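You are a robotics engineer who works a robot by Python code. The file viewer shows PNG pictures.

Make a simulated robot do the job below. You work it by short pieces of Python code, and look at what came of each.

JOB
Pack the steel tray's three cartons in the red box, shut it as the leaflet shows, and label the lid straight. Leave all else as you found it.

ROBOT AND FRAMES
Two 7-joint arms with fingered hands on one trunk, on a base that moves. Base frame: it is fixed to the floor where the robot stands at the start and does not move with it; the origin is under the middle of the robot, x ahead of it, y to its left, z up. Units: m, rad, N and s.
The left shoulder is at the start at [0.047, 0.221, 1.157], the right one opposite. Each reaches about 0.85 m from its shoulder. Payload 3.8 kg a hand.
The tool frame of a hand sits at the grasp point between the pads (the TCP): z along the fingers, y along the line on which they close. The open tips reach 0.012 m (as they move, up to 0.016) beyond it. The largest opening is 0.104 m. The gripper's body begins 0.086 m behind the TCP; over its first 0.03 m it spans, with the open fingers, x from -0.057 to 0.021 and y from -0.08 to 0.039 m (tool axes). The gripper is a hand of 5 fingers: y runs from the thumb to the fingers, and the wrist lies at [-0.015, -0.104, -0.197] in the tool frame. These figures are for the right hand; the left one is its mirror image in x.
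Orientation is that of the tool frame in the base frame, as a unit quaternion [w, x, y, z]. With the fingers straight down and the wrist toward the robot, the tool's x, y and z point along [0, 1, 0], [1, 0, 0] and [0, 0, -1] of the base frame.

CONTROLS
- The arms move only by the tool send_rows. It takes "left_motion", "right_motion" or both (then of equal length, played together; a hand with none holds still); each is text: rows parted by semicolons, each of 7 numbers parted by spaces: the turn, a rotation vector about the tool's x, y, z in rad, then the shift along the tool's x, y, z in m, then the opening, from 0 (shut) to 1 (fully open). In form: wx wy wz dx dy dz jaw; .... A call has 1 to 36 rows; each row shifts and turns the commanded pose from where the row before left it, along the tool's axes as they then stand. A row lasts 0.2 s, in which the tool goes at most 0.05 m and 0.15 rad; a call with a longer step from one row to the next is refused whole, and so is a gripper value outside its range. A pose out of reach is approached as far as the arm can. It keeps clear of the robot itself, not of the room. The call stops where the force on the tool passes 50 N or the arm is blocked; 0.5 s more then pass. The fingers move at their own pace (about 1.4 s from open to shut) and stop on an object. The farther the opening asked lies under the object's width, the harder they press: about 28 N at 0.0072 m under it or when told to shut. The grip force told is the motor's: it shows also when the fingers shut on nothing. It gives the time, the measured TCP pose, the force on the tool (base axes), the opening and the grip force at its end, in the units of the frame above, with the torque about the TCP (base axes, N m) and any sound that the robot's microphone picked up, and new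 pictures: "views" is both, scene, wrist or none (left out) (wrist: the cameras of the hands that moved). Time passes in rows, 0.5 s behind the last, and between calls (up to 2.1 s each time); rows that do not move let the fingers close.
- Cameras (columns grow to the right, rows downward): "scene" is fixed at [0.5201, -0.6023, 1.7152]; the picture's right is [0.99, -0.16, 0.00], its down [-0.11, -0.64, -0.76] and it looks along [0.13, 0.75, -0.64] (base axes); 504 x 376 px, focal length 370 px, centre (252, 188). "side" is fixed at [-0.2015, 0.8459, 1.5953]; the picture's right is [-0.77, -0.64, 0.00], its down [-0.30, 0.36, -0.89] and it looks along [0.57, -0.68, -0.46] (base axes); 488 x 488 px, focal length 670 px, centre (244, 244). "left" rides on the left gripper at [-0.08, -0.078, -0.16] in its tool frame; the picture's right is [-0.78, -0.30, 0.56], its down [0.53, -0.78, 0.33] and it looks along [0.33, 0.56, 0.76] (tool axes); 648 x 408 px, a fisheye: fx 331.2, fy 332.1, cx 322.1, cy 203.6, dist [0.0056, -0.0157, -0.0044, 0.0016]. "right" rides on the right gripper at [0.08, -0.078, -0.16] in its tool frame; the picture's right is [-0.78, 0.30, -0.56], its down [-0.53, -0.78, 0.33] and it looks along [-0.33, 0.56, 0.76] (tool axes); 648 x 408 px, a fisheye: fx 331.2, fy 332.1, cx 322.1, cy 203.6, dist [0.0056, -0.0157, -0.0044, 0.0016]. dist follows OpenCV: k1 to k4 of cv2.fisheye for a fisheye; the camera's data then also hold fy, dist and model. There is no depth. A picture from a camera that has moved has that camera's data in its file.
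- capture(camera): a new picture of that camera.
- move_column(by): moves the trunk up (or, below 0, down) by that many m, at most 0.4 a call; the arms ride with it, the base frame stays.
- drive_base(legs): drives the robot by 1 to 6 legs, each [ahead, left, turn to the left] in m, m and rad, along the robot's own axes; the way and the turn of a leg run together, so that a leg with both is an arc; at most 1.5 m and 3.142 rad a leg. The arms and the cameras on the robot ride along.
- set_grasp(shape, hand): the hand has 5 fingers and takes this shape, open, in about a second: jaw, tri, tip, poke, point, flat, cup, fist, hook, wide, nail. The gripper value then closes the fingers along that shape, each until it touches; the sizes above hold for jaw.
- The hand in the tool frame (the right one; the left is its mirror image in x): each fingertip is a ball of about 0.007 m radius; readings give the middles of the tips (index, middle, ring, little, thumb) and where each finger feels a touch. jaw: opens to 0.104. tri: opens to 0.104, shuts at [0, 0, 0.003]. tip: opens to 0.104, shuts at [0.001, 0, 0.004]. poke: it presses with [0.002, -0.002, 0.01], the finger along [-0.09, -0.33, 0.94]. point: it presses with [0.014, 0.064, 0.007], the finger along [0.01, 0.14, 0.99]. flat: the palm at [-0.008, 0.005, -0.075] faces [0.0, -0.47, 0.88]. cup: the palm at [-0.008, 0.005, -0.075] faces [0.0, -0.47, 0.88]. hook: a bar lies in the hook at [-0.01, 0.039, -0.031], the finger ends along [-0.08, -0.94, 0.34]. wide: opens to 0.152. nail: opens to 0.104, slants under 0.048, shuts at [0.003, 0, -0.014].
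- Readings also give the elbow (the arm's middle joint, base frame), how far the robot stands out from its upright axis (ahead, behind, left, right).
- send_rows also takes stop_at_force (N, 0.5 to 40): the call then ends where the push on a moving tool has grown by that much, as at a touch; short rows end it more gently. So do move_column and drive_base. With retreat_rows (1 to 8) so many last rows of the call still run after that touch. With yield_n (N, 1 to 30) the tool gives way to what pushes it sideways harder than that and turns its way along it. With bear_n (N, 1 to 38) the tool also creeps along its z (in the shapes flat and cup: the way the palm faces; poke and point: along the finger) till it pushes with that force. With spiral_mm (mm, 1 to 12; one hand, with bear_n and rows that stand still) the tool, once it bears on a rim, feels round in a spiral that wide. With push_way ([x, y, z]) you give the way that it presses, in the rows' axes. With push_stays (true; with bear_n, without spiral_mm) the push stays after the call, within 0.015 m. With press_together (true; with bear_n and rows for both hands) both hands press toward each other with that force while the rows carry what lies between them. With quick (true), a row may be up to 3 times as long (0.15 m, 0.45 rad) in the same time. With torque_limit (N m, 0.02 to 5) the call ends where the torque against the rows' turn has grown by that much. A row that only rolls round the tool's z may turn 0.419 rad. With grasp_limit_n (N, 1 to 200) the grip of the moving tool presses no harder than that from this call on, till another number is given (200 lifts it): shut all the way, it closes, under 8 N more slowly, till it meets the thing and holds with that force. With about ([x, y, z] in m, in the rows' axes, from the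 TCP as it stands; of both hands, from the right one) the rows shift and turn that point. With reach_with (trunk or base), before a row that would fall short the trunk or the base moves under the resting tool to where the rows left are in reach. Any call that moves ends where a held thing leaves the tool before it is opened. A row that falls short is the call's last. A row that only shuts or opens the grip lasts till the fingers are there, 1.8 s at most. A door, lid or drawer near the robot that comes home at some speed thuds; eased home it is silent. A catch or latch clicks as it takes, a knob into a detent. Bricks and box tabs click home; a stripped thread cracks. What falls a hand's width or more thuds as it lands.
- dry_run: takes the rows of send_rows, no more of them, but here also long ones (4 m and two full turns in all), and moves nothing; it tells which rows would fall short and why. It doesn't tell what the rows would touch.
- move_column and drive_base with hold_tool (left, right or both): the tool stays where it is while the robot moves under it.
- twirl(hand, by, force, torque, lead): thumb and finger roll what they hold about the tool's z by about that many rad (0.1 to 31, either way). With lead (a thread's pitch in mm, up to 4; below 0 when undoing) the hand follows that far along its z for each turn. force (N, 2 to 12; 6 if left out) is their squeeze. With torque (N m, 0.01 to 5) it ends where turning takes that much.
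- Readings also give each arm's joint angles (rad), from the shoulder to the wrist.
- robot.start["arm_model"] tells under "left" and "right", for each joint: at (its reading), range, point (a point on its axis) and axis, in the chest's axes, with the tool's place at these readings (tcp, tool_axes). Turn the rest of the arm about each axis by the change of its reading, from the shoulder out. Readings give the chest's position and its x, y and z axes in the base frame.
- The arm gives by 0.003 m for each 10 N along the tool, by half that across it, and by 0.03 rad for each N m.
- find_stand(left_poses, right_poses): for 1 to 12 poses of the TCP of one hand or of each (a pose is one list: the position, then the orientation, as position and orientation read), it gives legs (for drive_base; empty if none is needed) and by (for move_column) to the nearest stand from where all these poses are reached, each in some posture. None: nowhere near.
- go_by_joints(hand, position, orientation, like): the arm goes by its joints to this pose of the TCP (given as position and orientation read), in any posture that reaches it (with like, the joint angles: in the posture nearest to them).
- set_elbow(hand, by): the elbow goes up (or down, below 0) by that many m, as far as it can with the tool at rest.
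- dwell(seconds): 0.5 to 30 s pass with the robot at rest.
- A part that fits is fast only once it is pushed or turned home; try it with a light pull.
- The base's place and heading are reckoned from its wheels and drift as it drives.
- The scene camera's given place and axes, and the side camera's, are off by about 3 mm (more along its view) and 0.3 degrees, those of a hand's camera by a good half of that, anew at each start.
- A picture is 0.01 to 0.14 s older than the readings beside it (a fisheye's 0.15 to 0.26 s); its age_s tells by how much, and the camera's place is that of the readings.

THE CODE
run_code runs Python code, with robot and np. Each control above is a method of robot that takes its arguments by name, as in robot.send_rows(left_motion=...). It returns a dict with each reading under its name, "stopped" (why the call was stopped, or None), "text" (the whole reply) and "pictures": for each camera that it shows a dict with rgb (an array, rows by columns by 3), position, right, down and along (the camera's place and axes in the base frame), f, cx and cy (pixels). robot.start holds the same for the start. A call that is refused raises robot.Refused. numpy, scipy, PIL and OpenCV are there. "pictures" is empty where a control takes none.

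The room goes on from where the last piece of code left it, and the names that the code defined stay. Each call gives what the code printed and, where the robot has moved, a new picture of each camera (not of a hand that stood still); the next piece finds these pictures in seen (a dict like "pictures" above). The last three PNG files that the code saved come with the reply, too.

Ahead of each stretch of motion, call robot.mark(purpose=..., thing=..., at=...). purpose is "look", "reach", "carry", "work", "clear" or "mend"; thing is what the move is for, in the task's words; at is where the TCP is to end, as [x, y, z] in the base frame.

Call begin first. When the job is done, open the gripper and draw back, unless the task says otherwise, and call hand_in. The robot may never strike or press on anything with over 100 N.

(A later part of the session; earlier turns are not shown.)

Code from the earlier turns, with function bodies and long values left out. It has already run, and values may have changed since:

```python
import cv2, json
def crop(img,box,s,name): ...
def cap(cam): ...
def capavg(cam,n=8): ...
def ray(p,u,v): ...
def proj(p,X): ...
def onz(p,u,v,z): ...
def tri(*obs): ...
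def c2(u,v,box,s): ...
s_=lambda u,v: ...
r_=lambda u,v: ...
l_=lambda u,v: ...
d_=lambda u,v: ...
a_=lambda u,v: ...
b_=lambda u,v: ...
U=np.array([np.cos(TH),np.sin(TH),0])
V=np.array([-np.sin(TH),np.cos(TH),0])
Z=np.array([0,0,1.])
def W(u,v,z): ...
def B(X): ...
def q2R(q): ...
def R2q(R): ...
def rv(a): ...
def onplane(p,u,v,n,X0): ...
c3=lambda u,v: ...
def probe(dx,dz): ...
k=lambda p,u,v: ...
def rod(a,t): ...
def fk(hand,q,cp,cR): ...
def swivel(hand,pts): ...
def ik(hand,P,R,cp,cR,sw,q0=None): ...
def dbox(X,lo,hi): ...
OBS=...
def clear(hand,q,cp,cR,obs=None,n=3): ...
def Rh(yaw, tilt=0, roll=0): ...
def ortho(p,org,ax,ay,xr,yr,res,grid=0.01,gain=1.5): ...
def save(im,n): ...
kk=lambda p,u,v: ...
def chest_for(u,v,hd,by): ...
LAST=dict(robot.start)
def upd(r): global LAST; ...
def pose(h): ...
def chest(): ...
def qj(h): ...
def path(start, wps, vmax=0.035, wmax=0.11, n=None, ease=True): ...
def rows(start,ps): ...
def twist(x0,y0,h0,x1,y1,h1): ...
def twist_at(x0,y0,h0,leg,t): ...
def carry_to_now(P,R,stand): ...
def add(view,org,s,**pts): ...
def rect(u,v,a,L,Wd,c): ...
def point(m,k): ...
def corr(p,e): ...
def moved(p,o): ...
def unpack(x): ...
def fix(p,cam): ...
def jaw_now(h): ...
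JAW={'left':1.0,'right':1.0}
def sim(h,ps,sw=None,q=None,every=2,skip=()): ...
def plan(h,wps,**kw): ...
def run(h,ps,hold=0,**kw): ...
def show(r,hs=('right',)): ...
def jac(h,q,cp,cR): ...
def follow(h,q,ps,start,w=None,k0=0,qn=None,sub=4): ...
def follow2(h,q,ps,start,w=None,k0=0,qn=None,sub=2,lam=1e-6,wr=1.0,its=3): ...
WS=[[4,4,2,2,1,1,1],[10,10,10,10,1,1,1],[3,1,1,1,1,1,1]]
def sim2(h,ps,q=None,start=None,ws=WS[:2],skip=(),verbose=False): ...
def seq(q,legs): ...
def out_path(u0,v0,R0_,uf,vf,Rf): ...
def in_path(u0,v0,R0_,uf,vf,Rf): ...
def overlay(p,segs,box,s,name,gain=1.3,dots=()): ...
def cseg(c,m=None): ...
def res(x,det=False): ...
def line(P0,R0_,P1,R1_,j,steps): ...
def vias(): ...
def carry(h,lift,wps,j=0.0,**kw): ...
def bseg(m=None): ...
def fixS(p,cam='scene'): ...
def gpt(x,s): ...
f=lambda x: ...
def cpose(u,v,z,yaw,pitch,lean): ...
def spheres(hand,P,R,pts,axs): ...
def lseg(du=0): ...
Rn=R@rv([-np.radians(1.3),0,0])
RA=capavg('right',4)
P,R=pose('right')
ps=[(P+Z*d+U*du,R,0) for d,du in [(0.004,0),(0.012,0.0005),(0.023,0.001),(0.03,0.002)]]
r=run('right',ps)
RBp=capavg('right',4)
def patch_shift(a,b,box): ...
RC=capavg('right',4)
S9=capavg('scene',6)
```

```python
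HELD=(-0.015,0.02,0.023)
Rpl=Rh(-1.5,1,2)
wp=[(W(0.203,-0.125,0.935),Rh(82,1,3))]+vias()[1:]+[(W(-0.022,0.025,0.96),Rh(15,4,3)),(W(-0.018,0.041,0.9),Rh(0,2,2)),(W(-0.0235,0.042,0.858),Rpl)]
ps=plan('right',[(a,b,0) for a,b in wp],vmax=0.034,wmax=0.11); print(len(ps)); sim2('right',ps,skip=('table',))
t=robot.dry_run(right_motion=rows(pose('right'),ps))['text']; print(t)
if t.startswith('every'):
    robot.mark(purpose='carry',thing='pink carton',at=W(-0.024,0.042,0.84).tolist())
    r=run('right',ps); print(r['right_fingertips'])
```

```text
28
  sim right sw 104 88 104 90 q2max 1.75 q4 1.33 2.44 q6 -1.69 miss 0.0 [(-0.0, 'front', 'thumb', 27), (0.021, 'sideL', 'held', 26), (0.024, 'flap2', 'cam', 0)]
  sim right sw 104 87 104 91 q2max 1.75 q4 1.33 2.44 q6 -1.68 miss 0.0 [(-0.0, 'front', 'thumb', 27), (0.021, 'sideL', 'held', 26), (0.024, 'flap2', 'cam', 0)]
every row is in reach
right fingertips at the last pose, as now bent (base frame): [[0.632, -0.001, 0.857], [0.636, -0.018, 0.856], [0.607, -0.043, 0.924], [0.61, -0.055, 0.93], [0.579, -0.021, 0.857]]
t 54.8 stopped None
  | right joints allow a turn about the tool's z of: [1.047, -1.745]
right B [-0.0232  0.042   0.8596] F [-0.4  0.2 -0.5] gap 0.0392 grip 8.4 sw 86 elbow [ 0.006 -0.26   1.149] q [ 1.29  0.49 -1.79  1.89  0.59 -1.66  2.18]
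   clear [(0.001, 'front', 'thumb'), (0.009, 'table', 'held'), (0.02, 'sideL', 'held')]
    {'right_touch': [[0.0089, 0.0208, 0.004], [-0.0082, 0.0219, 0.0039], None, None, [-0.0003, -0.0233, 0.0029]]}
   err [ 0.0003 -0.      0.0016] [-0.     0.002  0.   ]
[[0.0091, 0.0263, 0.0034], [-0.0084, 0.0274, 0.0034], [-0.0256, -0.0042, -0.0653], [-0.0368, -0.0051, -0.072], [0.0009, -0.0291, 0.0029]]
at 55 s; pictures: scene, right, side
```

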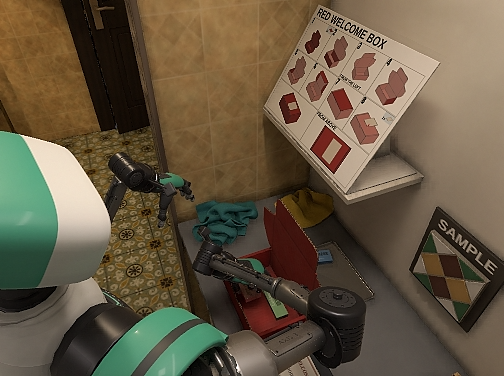

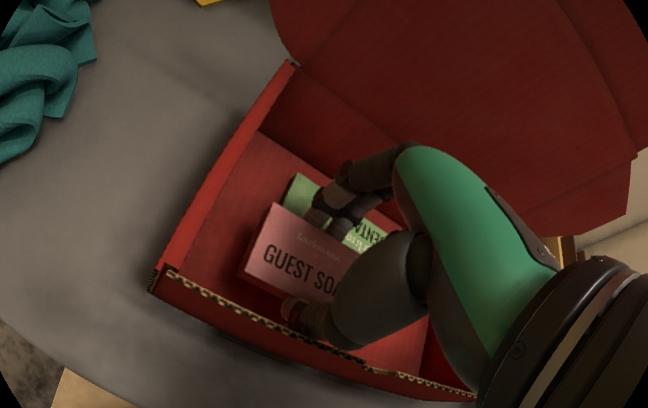

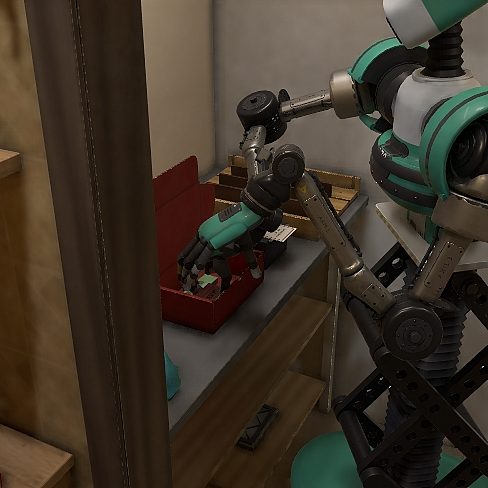

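```python
P,R=pose('right'); r=run('right',line(P,R,W(-0.0235,0.042,0.8385),Rpl,0,[5,5,4,3,2,1.5]),stop_at_force=3)
print(r['right_fingertips'])
if pose('right')[0][2]<0.844:
    robot.mark(purpose='clear',thing='pink carton',at=W(-0.018,0.04,0.92).tolist())
    r=robot.send_rows(right_motion='0 0 0 0 0 -0.0006 0.495'); JAW['right']=0.495; show(r); print(r['right_fingertips'])
```

```text
t 56.6 stopped stopped in row 6 (right hand): the force on the tool changed by as much as was asked; the commanded pose now lies on the row's line, as far along as the tool got
  | right joints allow a turn about the tool's z of: [1.222, -1.745]
  | stopped in row 6 (right hand): the force on the tool changed by as much as was asked; the commanded pose now lies on the row's line, as far along as the tool got
right B [-0.0238  0.0419  0.8434] F [ 0.7 -0.3 -0.2] gap 0.0394 grip 8.0 sw 87 elbow [-0.002 -0.26   1.144] q [ 1.27  0.47 -1.82  1.85  0.57 -1.63  2.2 ]
   clear [(-0.008, 'table', 'held'), (-0.0, 'front', 'thumb'), (0.02, 'sideL', 'held')]
    {'right_touch': [[0.0088, 0.0209, 0.0039], [-0.0075, 0.0224, 0.0033], None, None, [-0.0003, -0.0238, 0.0031]]}
   err [-0.0003 -0.0001  0.0049] [-0.     0.002  0.003]
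[[0.0091, 0.0263, 0.0034], [-0.008, 0.0265, 0.0042], [-0.0256, -0.0042, -0.0653], [-0.0368, -0.0051, -0.072], [0.0009, -0.0291, 0.0029]]
t 58.1 stopped None
  | right joints allow a turn about the tool's z of: [1.222, -1.745]
right B [-0.0237  0.0419  0.8437] F [ 0.1  0.3 -0.3] gap 0.0515 grip 0.0 sw 87 elbow [-0.002 -0.26   1.144] q [ 1.27  0.48 -1.82  1.85  0.57 -1.63  2.2 ]
   clear [(-0.008, 'table', 'held'), (-0.0, 'front', 'thumb'), (0.02, 'sideL', 'held')]
    {'right_touch': [None, None, None, None, [0.0005, -0.0551, -0.053]]}
[[0.0085, 0.0315, 0.004], [-0.0079, 0.0334, 0.004], [-0.0246, -0.0063, -0.0583], [-0.0368, -0.0082, -0.0628], [0.0002, -0.0345, 0.0025]]
at 58 s; pictures: scene, right, side
```

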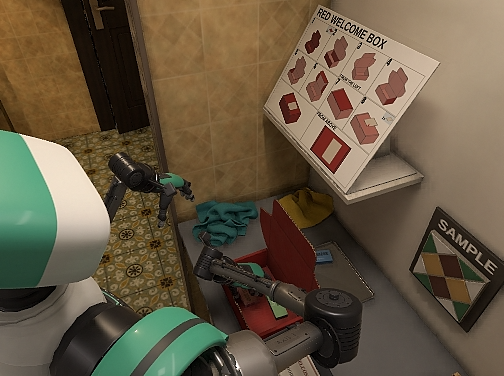

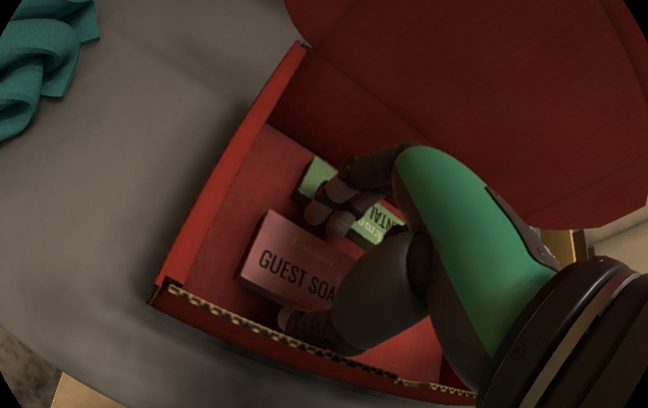

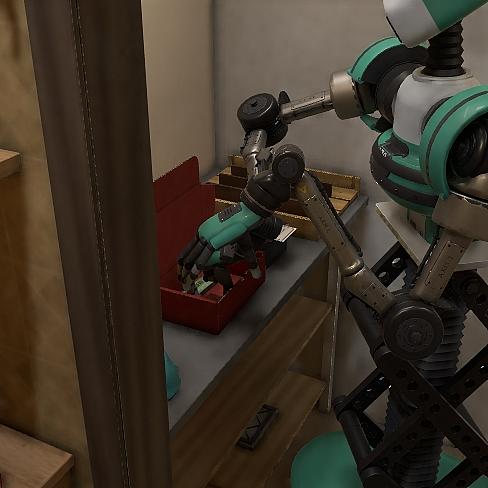

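```python
HELD=None
SA=capavg('scene',6); DA=capavg('side',6); LA=capavg('left',6); RD_=capavg('right',6)
a=overlay(fixS(SA),bseg()+lseg(),(210,185,340,360),6,None,gain=1.6); b=overlay(fixS(DA,'side'),bseg()+lseg(),(150,145,275,345),5.25,None,gain=1.6); save(np.hstack([a,b]),'a.png')
overlay(fix(LA,'left'),bseg()+lseg(),(440,0,648,260),4.5,'b.png',gain=1.5)
overlay(fix(RD_,'right'),bseg()+lseg(),(130,0,480,408),3,'c.png',gain=1.5)
```

```text
at 58 s; pictures: a.png, b.png, c.png
```

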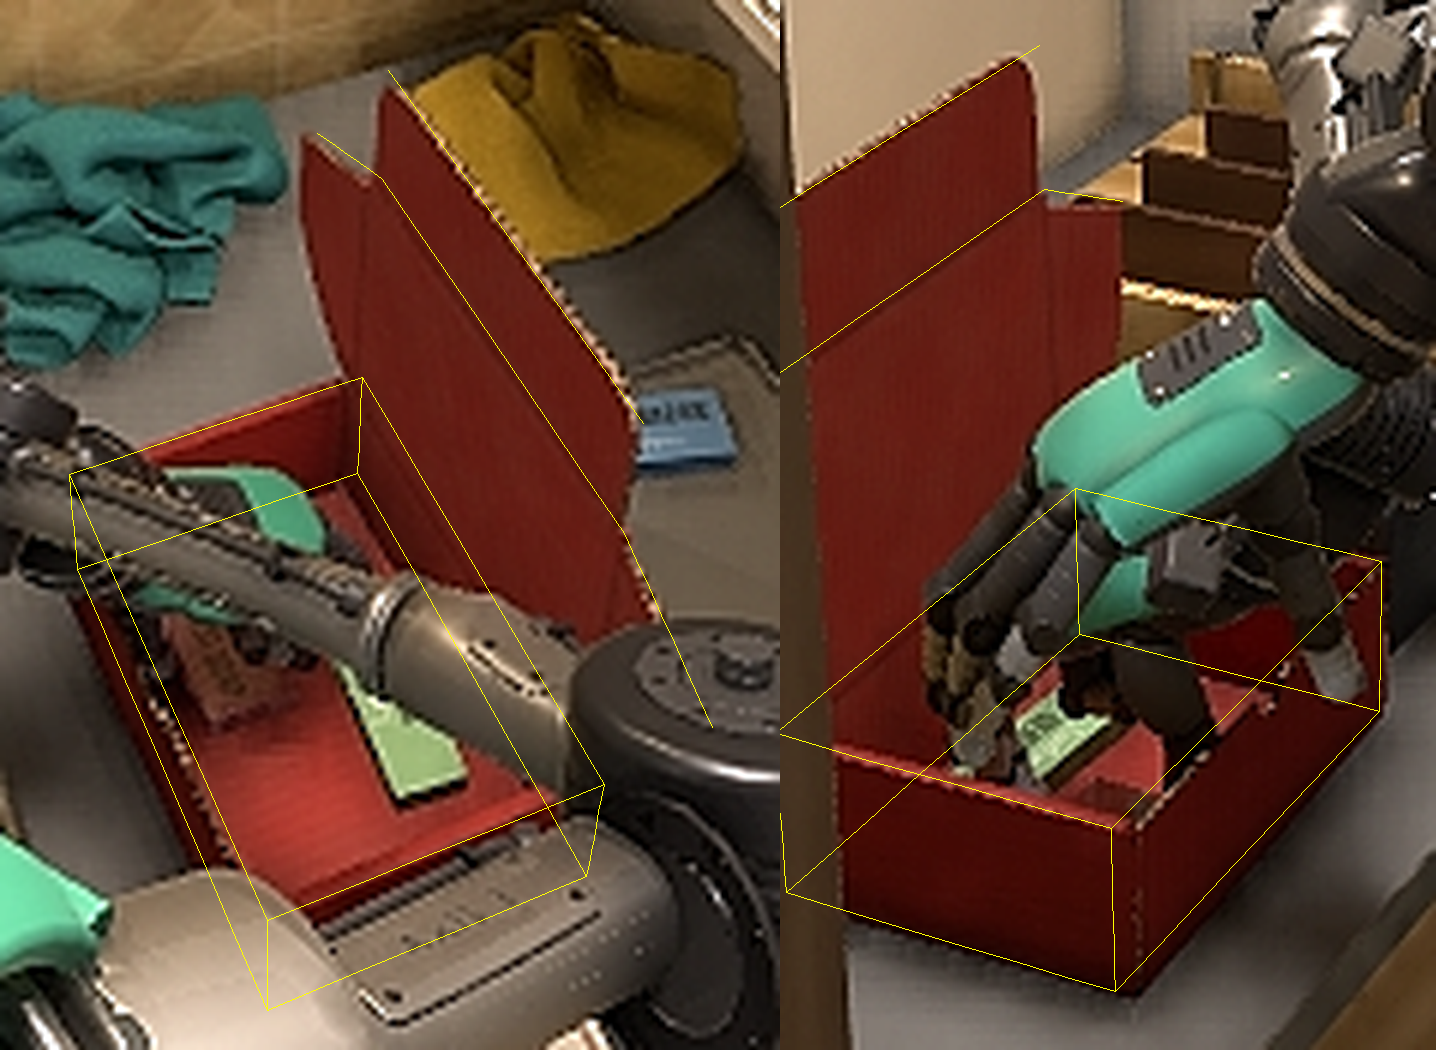

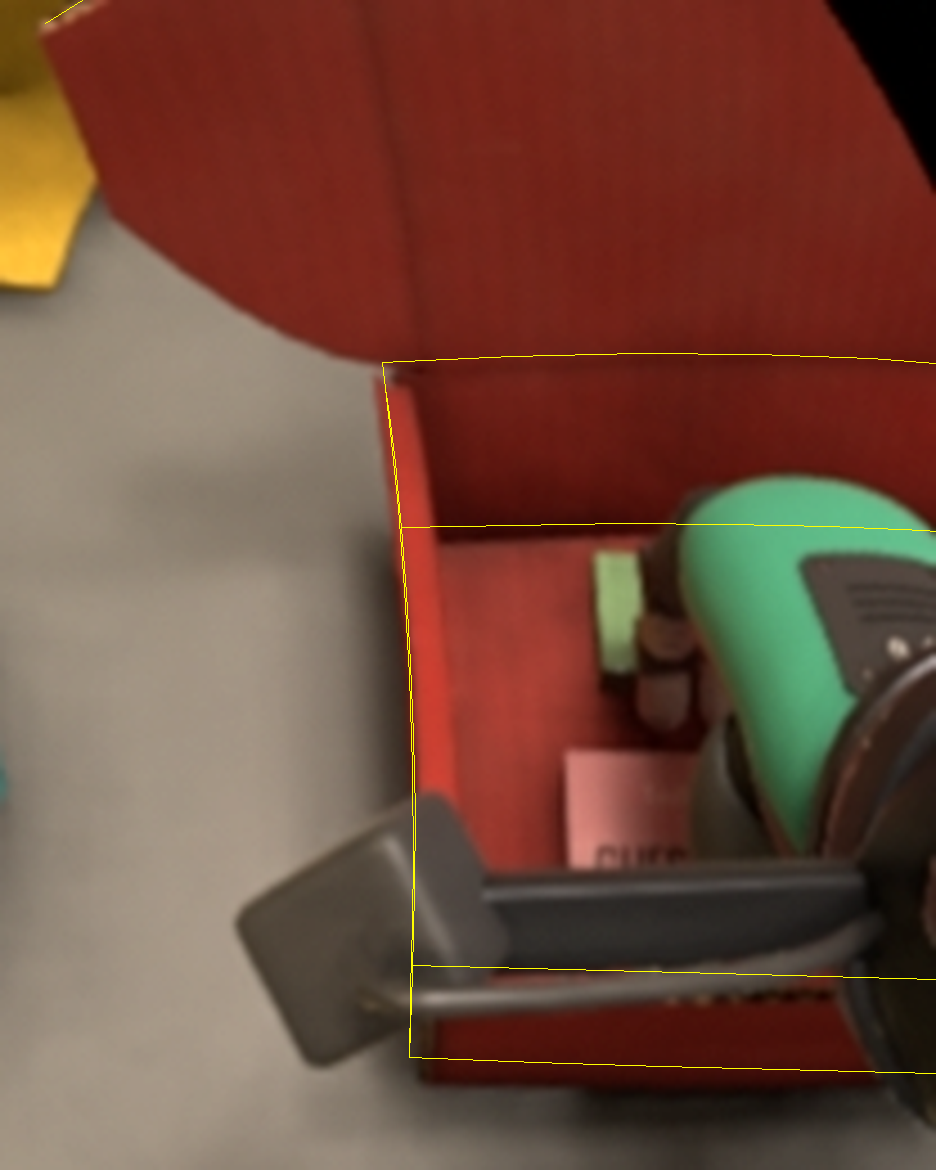

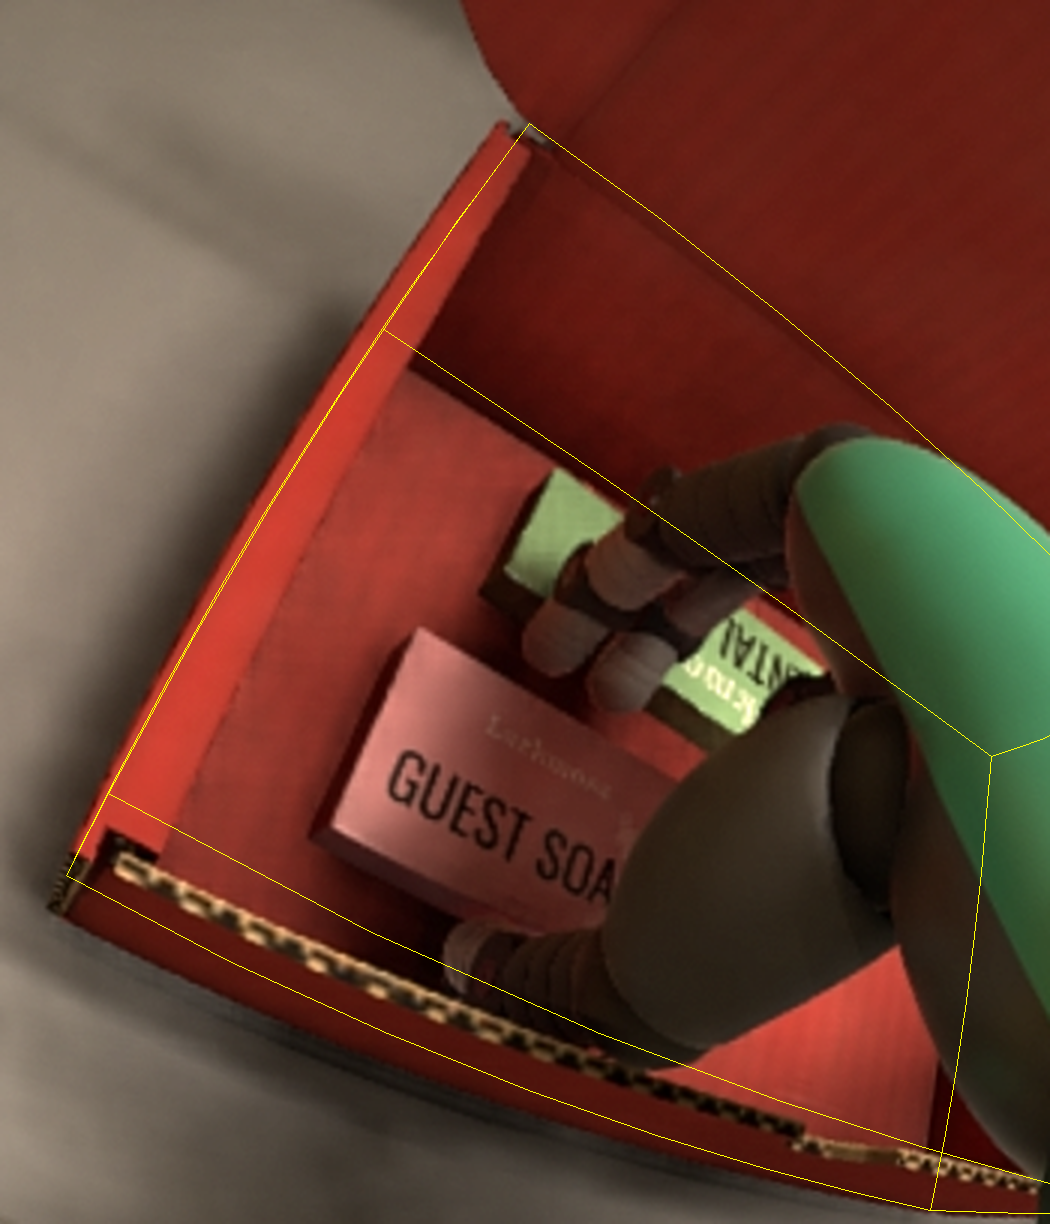

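```python
for k_ in('lid','flap','flap2','front','sideR','sideL'):
    OBS[k_][0][0]-=0.009; OBS[k_][1][0]-=0.003
OBS['front']=([-0.083,-0.115,0.82],[-0.078,0.117,0.897])
P,R=pose('right'); Rb=Rh(75,0.3,1.5)
wp=[(P+Z*0.03+U*0.003,R,0.495),(W(-0.018,0.03,0.94),Rh(10,3,3),0.45)]+[(a,b,0.42) for a,b in vias()[::-1][:4]]+[(W(0.212,-0.11,0.935),Rh(82,1,2),0.45),(W(0.222,0.0,0.885),Rh(78,1,2),0.49),(W(0.221,0.071,0.86),Rb,0.49)]
ps=plan('right',wp,vmax=0.038,wmax=0.125); print(len(ps)); sim2('right',ps+[(W(0.219,0.066,0.837),Rb,0.49)])
t=robot.dry_run(right_motion=rows(pose('right'),ps))['text']; print(t)
for (p,r,j),q in list(zip(ps,follow2('right',qj('right'),ps,pose('right'),w=WS[0])))[-8:]: print(B(p).round(3),q.round(2),clear('right',q,*chest(),n=4))
for sw in (85,95,105,115):
    q,*e=ik('right',W(0.22,0.071,0.84),Rb,*chest(),np.radians(sw),[1.3,0.5,-1.6,0.9,2,-0.6,-0.5]); print(sw,q.round(2),clear('right',q,*chest(),n=6))
```

```text
32
  sim right sw 86 86 100 100 q2max 1.75 q4 0.82 2.44 q6 -1.7 miss 0.0 [(0.012, 'front', 'thumb', 0), (0.021, 'flap', 'fing', 2), (0.021, 'flap2', 'fing', 2)]
  sim right sw 87 87 100 100 q2max 1.75 q4 0.82 2.44 q6 -1.69 miss 0.0 [(0.012, 'front', 'thumb', 0), (0.021, 'flap', 'fing', 2), (0.021, 'flap2', 'fing', 2)]
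every row is in reach
right fingertips at the last pose, as now bent (base frame): [[0.83, 0.103, 0.856], [0.847, 0.103, 0.855], [0.865, 0.063, 0.917], [0.877, 0.061, 0.921], [0.837, 0.036, 0.857]]
[ 0.21  -0.117  0.94 ] [ 1.46  1.18 -1.67  1.44  2.04 -0.81 -0.8 ] [(0.08, 'lid', 'cam'), (0.085, 'flap', 'cam'), (0.085, 'flap2', 'cam'), (0.087, 'wallB', 'palm')]
[ 0.216 -0.09   0.923] [ 1.44  1.08 -1.68  1.36  2.05 -0.77 -0.8 ] [(0.06, 'lid', 'cam'), (0.065, 'flap2', 'cam'), (0.072, 'flap', 'cam'), (0.081, 'wallB', 'palm')]
[ 0.219 -0.06   0.909] [ 1.43  0.99 -1.7   1.28  2.04 -0.73 -0.76] [(0.042, 'lid', 'cam'), (0.052, 'flap2', 'cam'), (0.062, 'flap', 'cam'), (0.078, 'wallB', 'palm')]
[ 0.221 -0.029  0.896] [ 1.42  0.89 -1.71  1.21  2.02 -0.69 -0.71] [(0.035, 'lid', 'cam'), (0.044, 'flap2', 'cam'), (0.053, 'flap', 'cam'), (0.066, 'shelf', 'wrist')]
[0.222 0.002 0.884] [ 1.4   0.78 -1.72  1.12  2.01 -0.67 -0.67] [(0.035, 'lid', 'cam'), (0.039, 'flap2', 'cam'), (0.045, 'flap', 'cam'), (0.055, 'shelf', 'wrist')]
[0.222 0.033 0.873] [ 1.39  0.67 -1.73  1.01  2.   -0.65 -0.64] [(0.033, 'lid', 'cam'), (0.034, 'flap2', 'cam'), (0.039, 'flap', 'cam'), (0.055, 'shelf', 'wrist')]
[0.222 0.058 0.864] [ 1.38  0.58 -1.73  0.91  1.99 -0.64 -0.61] [(0.031, 'flap2', 'cam'), (0.031, 'lid', 'cam'), (0.033, 'flap', 'cam'), (0.058, 'table', 'fing')]
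[0.221 0.071 0.86 ] [ 1.37  0.53 -1.73  0.86  1.99 -0.63 -0.6 ] [(0.029, 'flap2', 'cam'), (0.029, 'lid', 'cam'), (0.031, 'flap', 'cam'), (0.054, 'table', 'fing')]
85 [ 1.21  0.49 -1.44  0.8   1.75 -0.7  -0.61] [(0.026, 'lid', 'fore'), (0.028, 'flap', 'cam'), (0.028, 'flap2', 'cam'), (0.034, 'table', 'fing'), (0.076, 'wallB', 'palm'), (0.084, 'shelf', 'fore')]
95 [ 1.29  0.5  -1.64  0.8   1.94 -0.64 -0.64] [(0.027, 'lid', 'fore'), (0.028, 'flap', 'cam'), (0.028, 'flap2', 'cam'), (0.034, 'table', 'fing'), (0.076, 'wallB', 'palm'), (0.08, 'shelf', 'fore')]
105 [ 1.37  0.49 -1.83  0.8   2.14 -0.59 -0.69] [(0.027, 'lid', 'fore'), (0.028, 'flap', 'cam'), (0.028, 'flap2', 'cam'), (0.034, 'table', 'fing'), (0.076, 'shelf', 'fore'), (0.076, 'wallB', 'palm')]
115 [ 1.45  0.46 -2.03  0.8   2.37 -0.54 -0.76] [(0.025, 'lid', 'fore'), (0.028, 'flap', 'cam'), (0.028, 'flap2', 'cam'), (0.034, 'table', 'fing'), (0.072, 'shelf', 'fore'), (0.076, 'wallB', 'palm')]
at 58 s; pictures: scene, side
```

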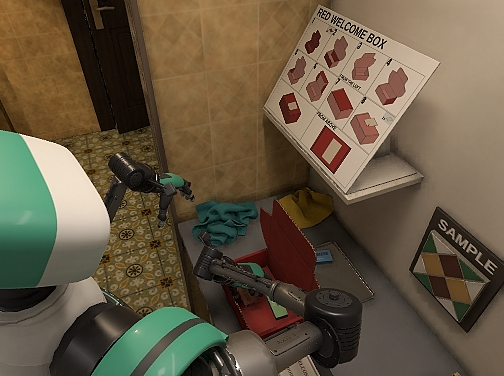

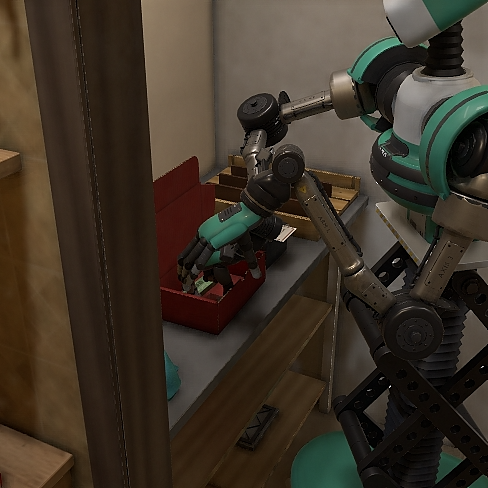

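```python
P,R=pose('right')
wp[0]=(P+Z*0.035+U*0.007,R,0.495); wp[1]=(W(-0.015,0.03,0.94),Rh(10,3,3),0.45)
ps=[(P+Z*0.012+U*0.002,R,0.495)]; ps+=path(ps[0],wp,vmax=0.038,wmax=0.125); print(len(ps))
robot.mark(purpose='reach',thing='blue carton',at=W(0.219,0.066,0.837).tolist())
r=run('right',ps); print(r['right_fingertips'])
RE=capavg('right',6); P,R=pose('right')
overlay(fix(RE,'right'),cseg('b'),(180,110,430,380),4,'a.png',dots=[P+R@np.array(t) for t in LAST['right_fingertips']])
save(ortho(fix(RE,'right'),W(0,0,0.831),U,-V,(0.11,0.3),(-0.14,0.0),0.0002,gain=1.5),'b.png')
SB=capavg('scene',6); save(ortho(fixS(SB),W(0,0,0.84),-V,-U,(-0.13,0.13),(-0.09,0.09),0.00025,gain=1.6),'c.png')
```

```text
31
t 64.8 stopped None
  | right joints allow a turn about the tool's z of: [0.175, -0.349]
right B [0.2216 0.0712 0.8589] F [-0.6 -0.2  0.6] gap 0.0499 grip 0.2 sw 103 elbow [ 0.01  -0.264  1.178] q [ 1.4   0.51 -1.81  0.84  2.08 -0.62 -0.63]
   clear [(0.029, 'lid', 'fore'), (0.03, 'flap2', 'cam'), (0.031, 'flap', 'cam')]
   err [ 0.0006  0.0002 -0.0011] [-0.004  0.004  0.   ]
[[0.0085, 0.0315, 0.004], [-0.0076, 0.031, 0.0042], [-0.0246, -0.0065, -0.0546], [-0.0362, -0.0083, -0.0612], [-0.0002, -0.0327, 0.0033]]
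at 65 s; pictures: scene, right, side, a.png, b.png, c.png
```

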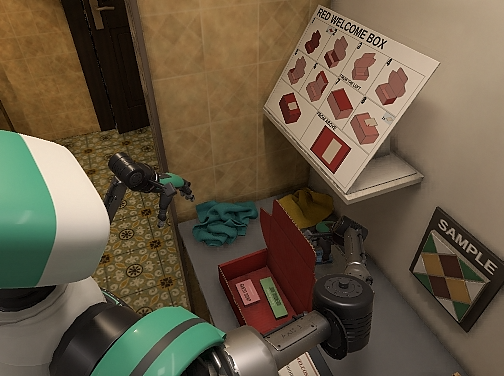

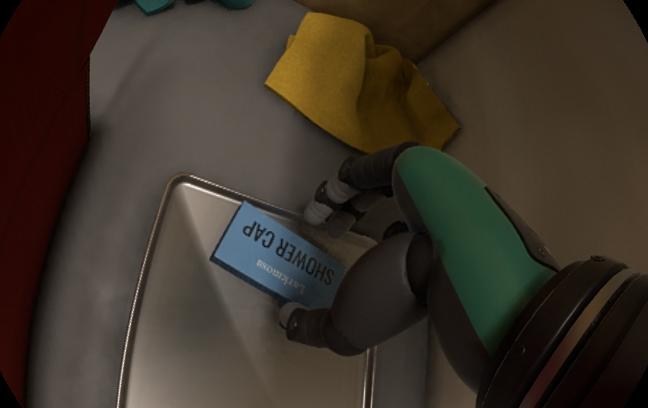

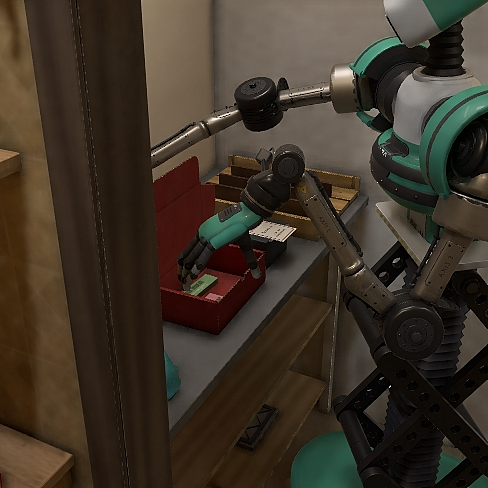

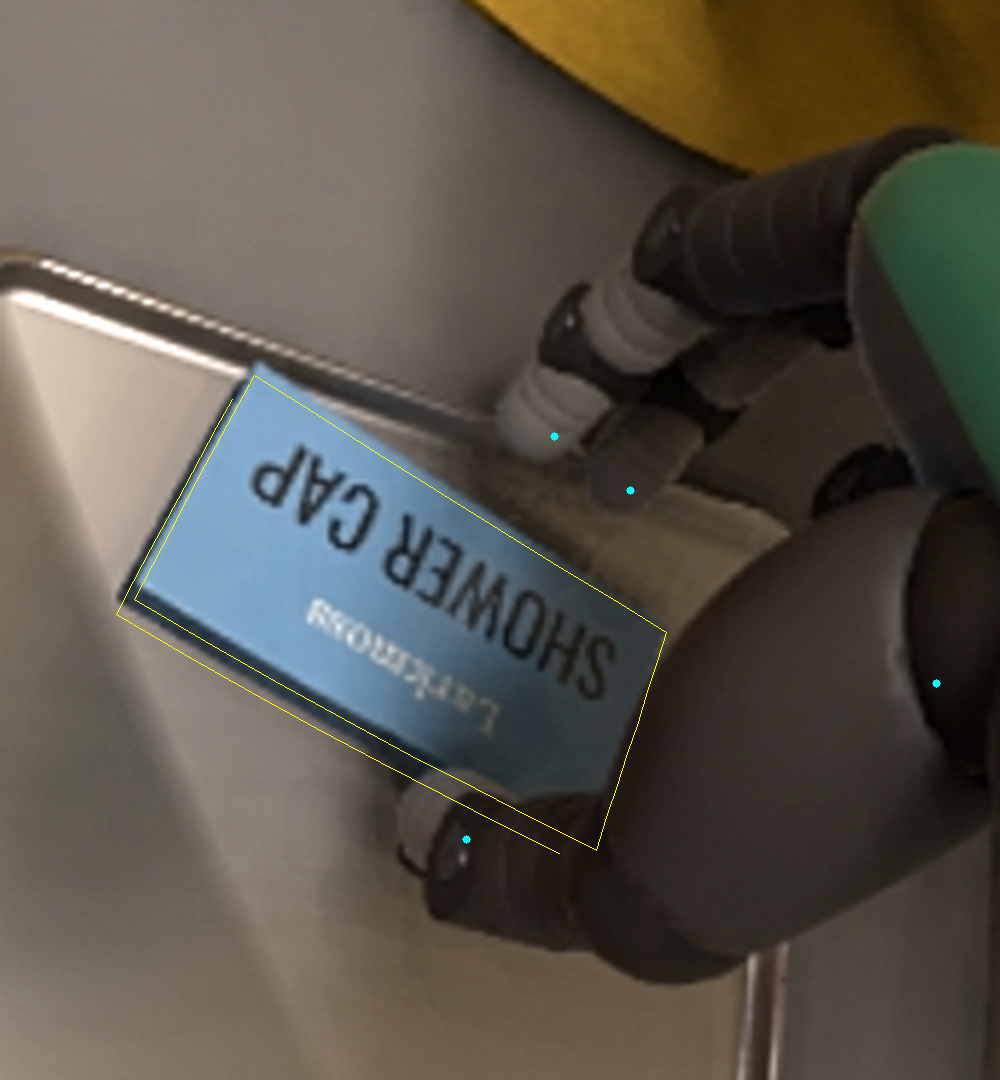

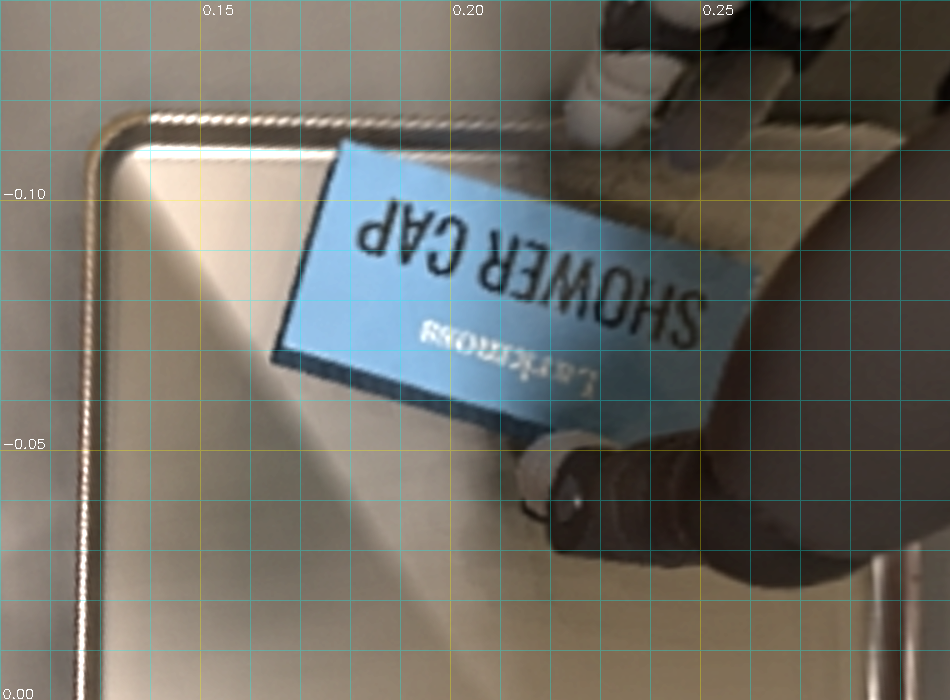

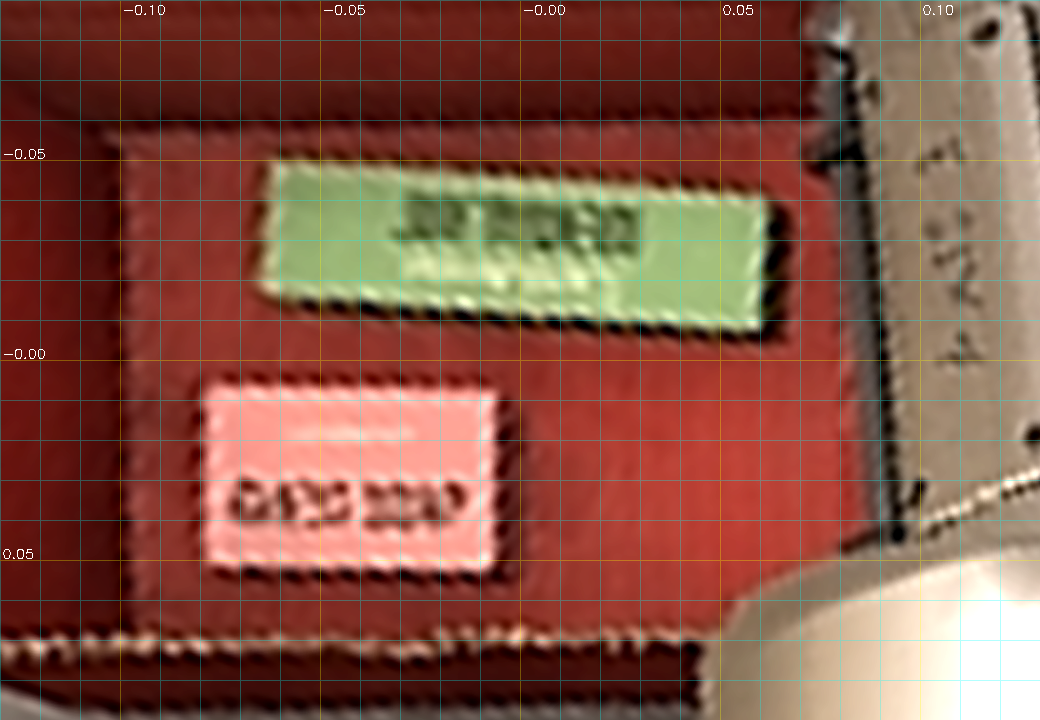

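```python
Rb=Rh(74.5,0.3,1)
ps=[(W(0.221,0.0732,0.852),Rb,0.49),(W(0.2205,0.0738,0.846),Rb,0.49),(W(0.22,0.0715,0.8432),Rb,0.49),(W(0.2195,0.069,0.8415),Rb,0.49),(W(0.2195,0.0685,0.8393),Rb,0.49),(W(0.2195,0.0685,0.8375),Rb,0.49),(W(0.2195,0.0685,0.8362),Rb,0.49),(W(0.2195,0.0685,0.8352),Rb,0.49)]
r=run('right',ps,stop_at_force=3)
P,R=pose('right'); print([B(P+R@np.array(t)).round(4) for t in LAST['right_fingertips']])
if P[2]<0.8378:
    r=robot.send_rows(right_motion='0 0 0 0 0 0 0',grasp_limit_n=8); JAW['right']=0.0; show(r)
    P,R=pose('right'); print([B(P+R@np.array(t)).round(4) for t in LAST['right_fingertips']])
RF=capavg('right',4); crop(np.clip(RF['rgb']*1.5,0,255).astype(np.uint8),(190,160,400,360),5,'a.png')
```

```text
t 66.7 stopped None
  | right joints allow a turn about the tool's z of: [0.0, -0.349]
right B [0.2202 0.0688 0.8363] F [ 0.1 -0.2  0.8] gap 0.0499 grip 0.2 sw 103 elbow [ 0.009 -0.262  1.164] q [ 1.35  0.5  -1.8   0.82  2.06 -0.57 -0.65]
   clear [(0.026, 'flap', 'cam'), (0.026, 'flap2', 'cam'), (0.026, 'lid', 'cam')]
   err [0.0007 0.0003 0.0011] [-0.002 -0.001 -0.001]
[array([0.2204, 0.1014, 0.8326]), array([0.2358, 0.0966, 0.8321]), array([0.243 , 0.0555, 0.8905]), array([0.2538, 0.0506, 0.8969]), array([0.2116, 0.0373, 0.8329])]
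t 68.0 stopped None
  | right joints allow a turn about the tool's z of: [0.0, -0.349]
right B [0.2203 0.0686 0.8362] F [-0.3 -1.6 -0.1] gap 0.038 grip 7.8 sw 103 elbow [ 0.007 -0.262  1.167] q [ 1.35  0.5  -1.8   0.82  2.06 -0.57 -0.65]
   clear [(0.026, 'flap', 'cam'), (0.026, 'flap2', 'cam'), (0.026, 'lid', 'cam')]
    {'right_mean force': [0.0, -0.02, 0.38], 'right_touch': [[0.0085, 0.0207, 0.0041], [-0.0086, 0.0205, 0.0043], None, None, [-0.0004, -0.0214, 0.003]]}
[array([0.2189, 0.0958, 0.8321]), array([0.236 , 0.0903, 0.8323]), array([0.2427, 0.0548, 0.8957]), array([0.2522, 0.051 , 0.9025]), array([0.2128, 0.0426, 0.8341])]
at 68 s; pictures: scene, right, side, a.png
```

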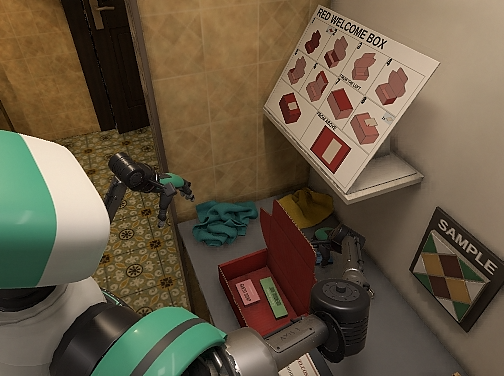

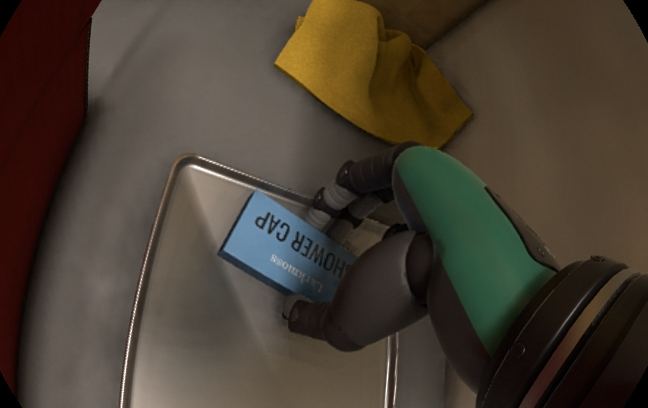

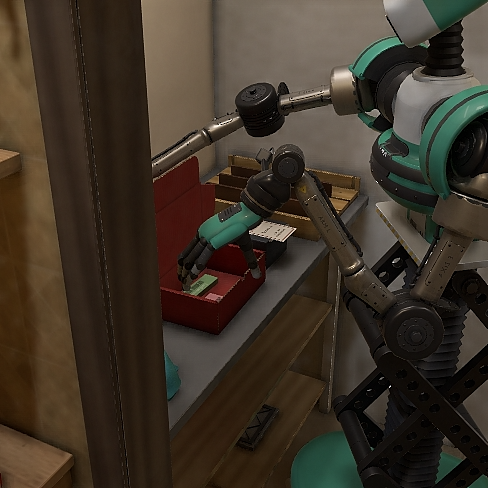

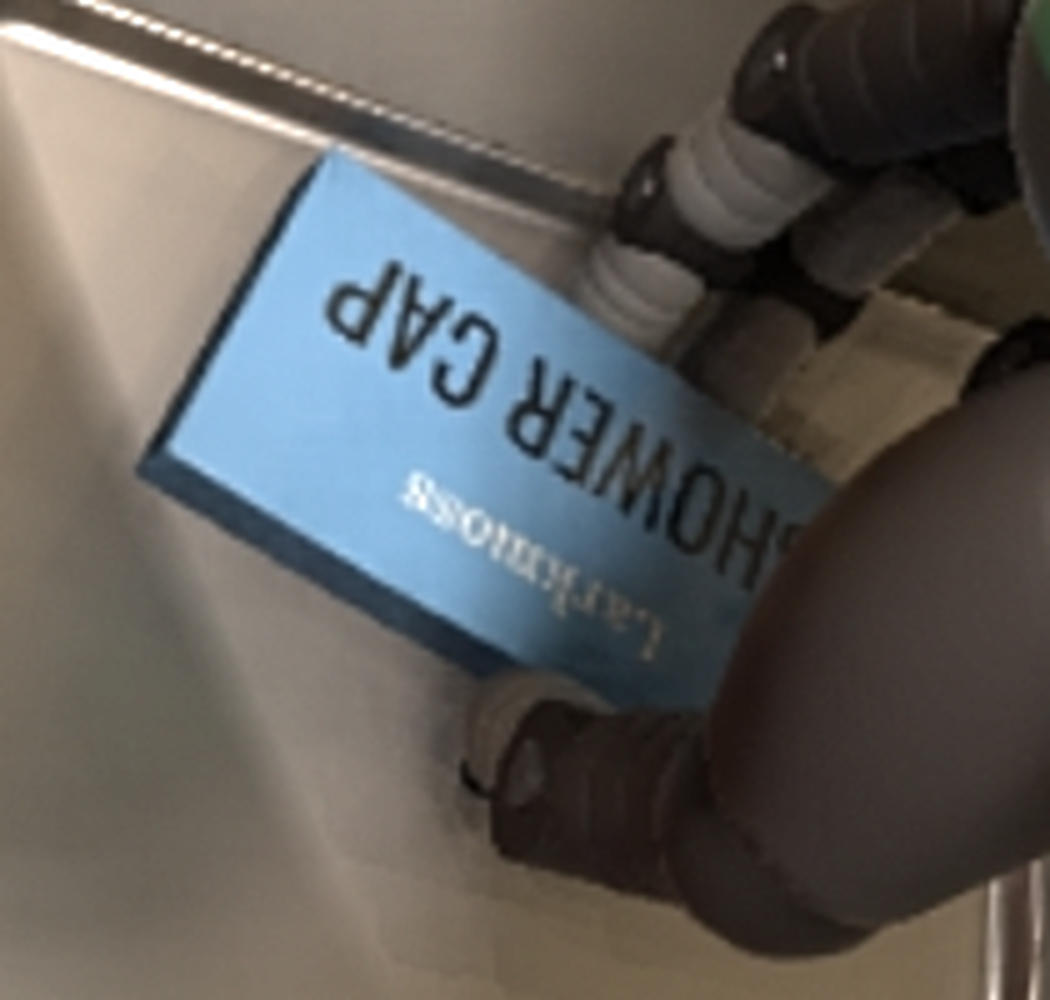

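```python
P,R=pose('right'); c=fix(RF,'right')
print([ (R.T@(onz(c,*c2(u,v,(190,160),5),0.836)-P)).round(4) for u,v in [(330,148),(165,448)]])
robot.mark(purpose='carry',thing='blue carton',at=W(-0.027,-0.047,0.841).tolist())
ps=[(P+Z*d+V*dv+U*du,R,0) for d,dv,du in [(0.004,0,0),(0.012,-0.002,0),(0.022,-0.01,0.001),(0.032,-0.028,0.001),(0.038,-0.042,0.001)]]
r=run('right',ps); RG=capavg('right',4); print(patch_shift(RF,RG,(252,208,318,262)))
```

```text
[array([0.0512, 0.0222, 0.001 ]), array([ 0.0523, -0.019 ,  0.0009])]
t 69.5 stopped None
  | right joints allow a turn about the tool's z of: [0.175, -0.524]
right B [0.2203 0.0267 0.8725] F [ 0.1 -0.4  0.9] gap 0.0384 grip 8.6 sw 107 elbow [ 0.021 -0.318  1.198] q [ 1.49  0.7  -1.9   1.1   2.03 -0.56 -0.55]
   clear [(0.026, 'lid', 'cam'), (0.027, 'flap2', 'cam'), (0.032, 'flap', 'cam')]
    {'right_touch': [[0.0086, 0.02, 0.0039], [-0.0081, 0.0202, 0.0038], None, None, [-0.0001, -0.0217, 0.003]]}
   err [-0.001   0.0001 -0.0017] [ 0.004 -0.     0.002]
(0.975, array([-0.32,  0.6 ], dtype=float32))
at 70 s; pictures: scene, right, side
```

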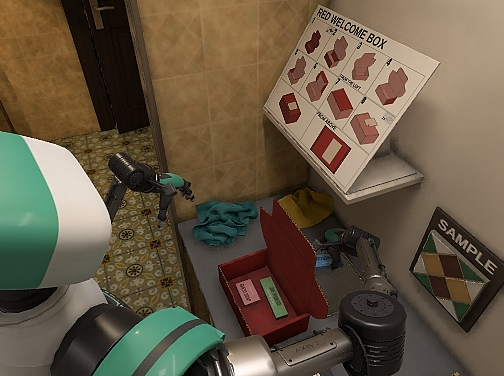

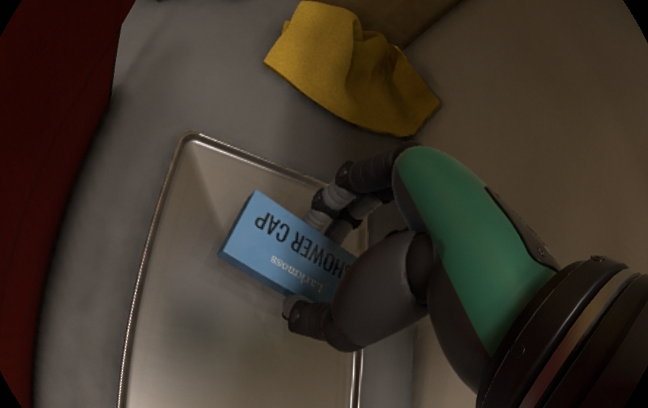

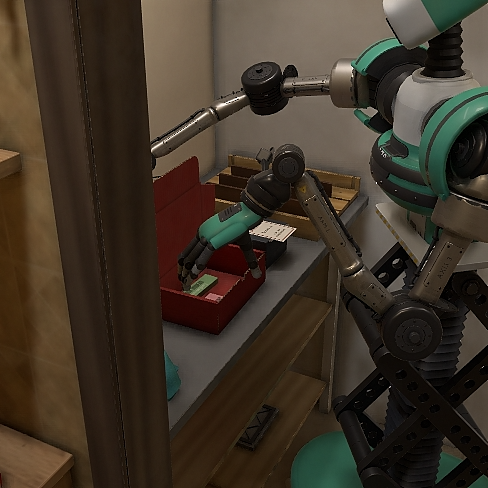

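```python
HELD=(-0.012,0.031,0.021)
Rbl=Rh(0,-4.5,-2)
wp=[(W(0.215,-0.06,0.905),Rh(80,1,2)),(W(0.203,-0.135,0.945),Rh(82,1,2))]+vias()[1:4]+[(W(-0.028,-0.045,1.015),Rh(58,0,8)),(W(-0.02,-0.03,0.955),Rh(18,-1,2)),(W(-0.02,-0.044,0.9),Rh(2,-3,-2)),(W(-0.026,-0.049,0.857),Rbl)]
ps=plan('right',[(a,b,0) for a,b in wp],vmax=0.034,wmax=0.11); print(len(ps)); sim2('right',ps,skip=('table',))
t=robot.dry_run(right_motion=rows(pose('right'),ps))['text']; print(t)
if t.startswith('every'):
    r=run('right',ps); print(r['right_fingertips'])
```

```text
30
  sim right sw 106 87 106 95 q2max 1.75 q4 1.15 2.44 q6 -1.63 miss 0.0 [(0.001, 'sideR', 'fing', 29), (0.011, 'front', 'thumb', 29), (0.018, 'lid', 'palm', 16)]
  sim right sw 107 86 107 95 q2max 1.76 q4 1.15 2.44 q6 -1.62 miss 0.0 [(0.001, 'sideR', 'fing', 29), (0.011, 'front', 'thumb', 29), (0.018, 'lid', 'palm', 16)]
every row is in reach
right fingertips at the last pose, as now bent (base frame): [[0.648, -0.09, 0.851], [0.652, -0.106, 0.851], [0.631, -0.126, 0.923], [0.635, -0.138, 0.929], [0.6, -0.111, 0.857]]
t 76.1 stopped None
  | right joints allow a turn about the tool's z of: [1.047, -1.571]
right B [-0.0271 -0.0491  0.8553] F [ 0.7 -0.4  0. ] gap 0.0388 grip 7.8 sw 90 elbow [ 0.014 -0.339  1.171] q [ 1.34  0.76 -1.88  2.13  0.64 -1.6   2.14]
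   clear [(0.002, 'sideR', 'fing'), (0.006, 'table', 'held'), (0.011, 'front', 'thumb')]
    {'right_touch': [[0.0088, 0.0202, 0.0046], [-0.0094, 0.0203, 0.0036], None, None, [0.0006, -0.022, 0.0022]]}
   err [-0.0011 -0.0001 -0.0017] [ 0.002 -0.003 -0.004]
[[0.0094, 0.0247, 0.0037], [-0.0094, 0.0256, 0.0031], [-0.0253, -0.0041, -0.0649], [-0.0367, -0.0057, -0.0707], [-0.0003, -0.0266, 0.0027]]
at 76 s; pictures: scene, right, side
```

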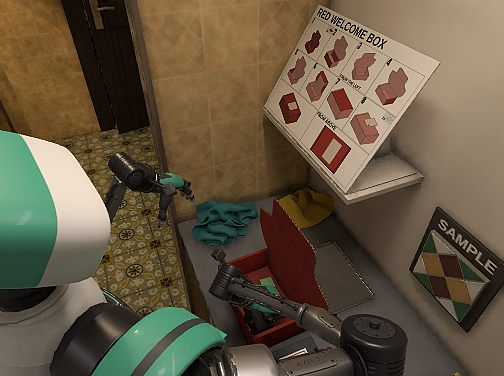

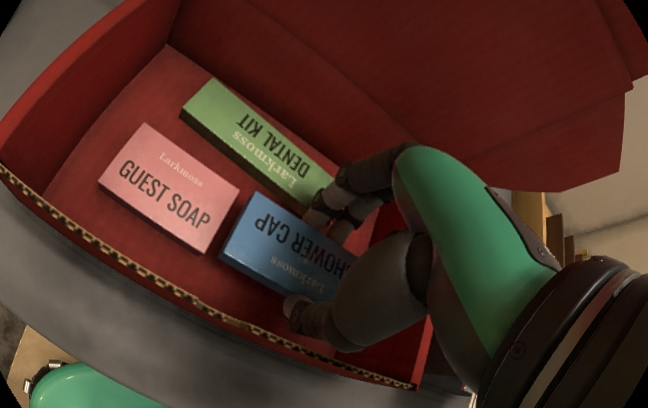

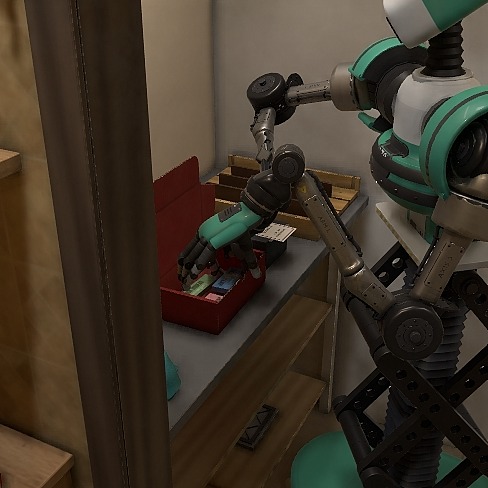

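```python
P,R=pose('right'); r=run('right',line(P,R,W(-0.027,-0.049,0.840),Rbl,0,[5,4,3,2,1.5]),stop_at_force=2.5)
if pose('right')[0][2]<0.847:
    robot.mark(purpose='clear',thing='blue carton',at=W(-0.02,-0.04,0.93).tolist())
    r=robot.send_rows(right_motion='0 0 0 0 0 -0.0005 0.46'); JAW['right']=0.46; show(r); print(r['right_fingertips'])
HELD=None
```

```text
t 77.3 stopped None
  | right joints allow a turn about the tool's z of: [1.222, -1.571]
right B [-0.0262 -0.0486  0.8431] F [-1.  -0.5  2. ] gap 0.0391 grip 9.0 sw 90 elbow [ 0.014 -0.338  1.162] q [ 1.32  0.75 -1.89  2.1   0.61 -1.58  2.14]
   clear [(-0.007, 'table', 'held'), (0.003, 'sideR', 'fing'), (0.01, 'front', 'thumb')]
    {'right_touch': [[0.0088, 0.0196, 0.0041], [-0.0092, 0.0236, 0.0031], None, None, [0.0002, -0.0221, 0.0019]]}
   err [0.0008 0.0004 0.0031] [ 0.002 -0.003  0.004]
t 78.6 stopped None
  | right joints allow a turn about the tool's z of: [1.222, -1.571]
right B [-0.0263 -0.0486  0.8429] F [ 0.5 -0.9  0.4] gap 0.0468 grip 0.1 sw 90 elbow [ 0.014 -0.338  1.162] q [ 1.32  0.75 -1.89  2.1   0.61 -1.58  2.14]
   clear [(-0.007, 'table', 'held'), (0.003, 'sideR', 'fing'), (0.01, 'front', 'thumb')]
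    {'right_touch': [None, [-0.009, 0.0431, 0.0025], None, None, None]}
[[0.0094, 0.029, 0.0038], [-0.0097, 0.0299, 0.0029], [-0.0253, -0.0041, -0.0649], [-0.0367, -0.0057, -0.0707], [-0.0012, -0.0314, 0.0027]]
at 79 s; pictures: scene, right, side
```

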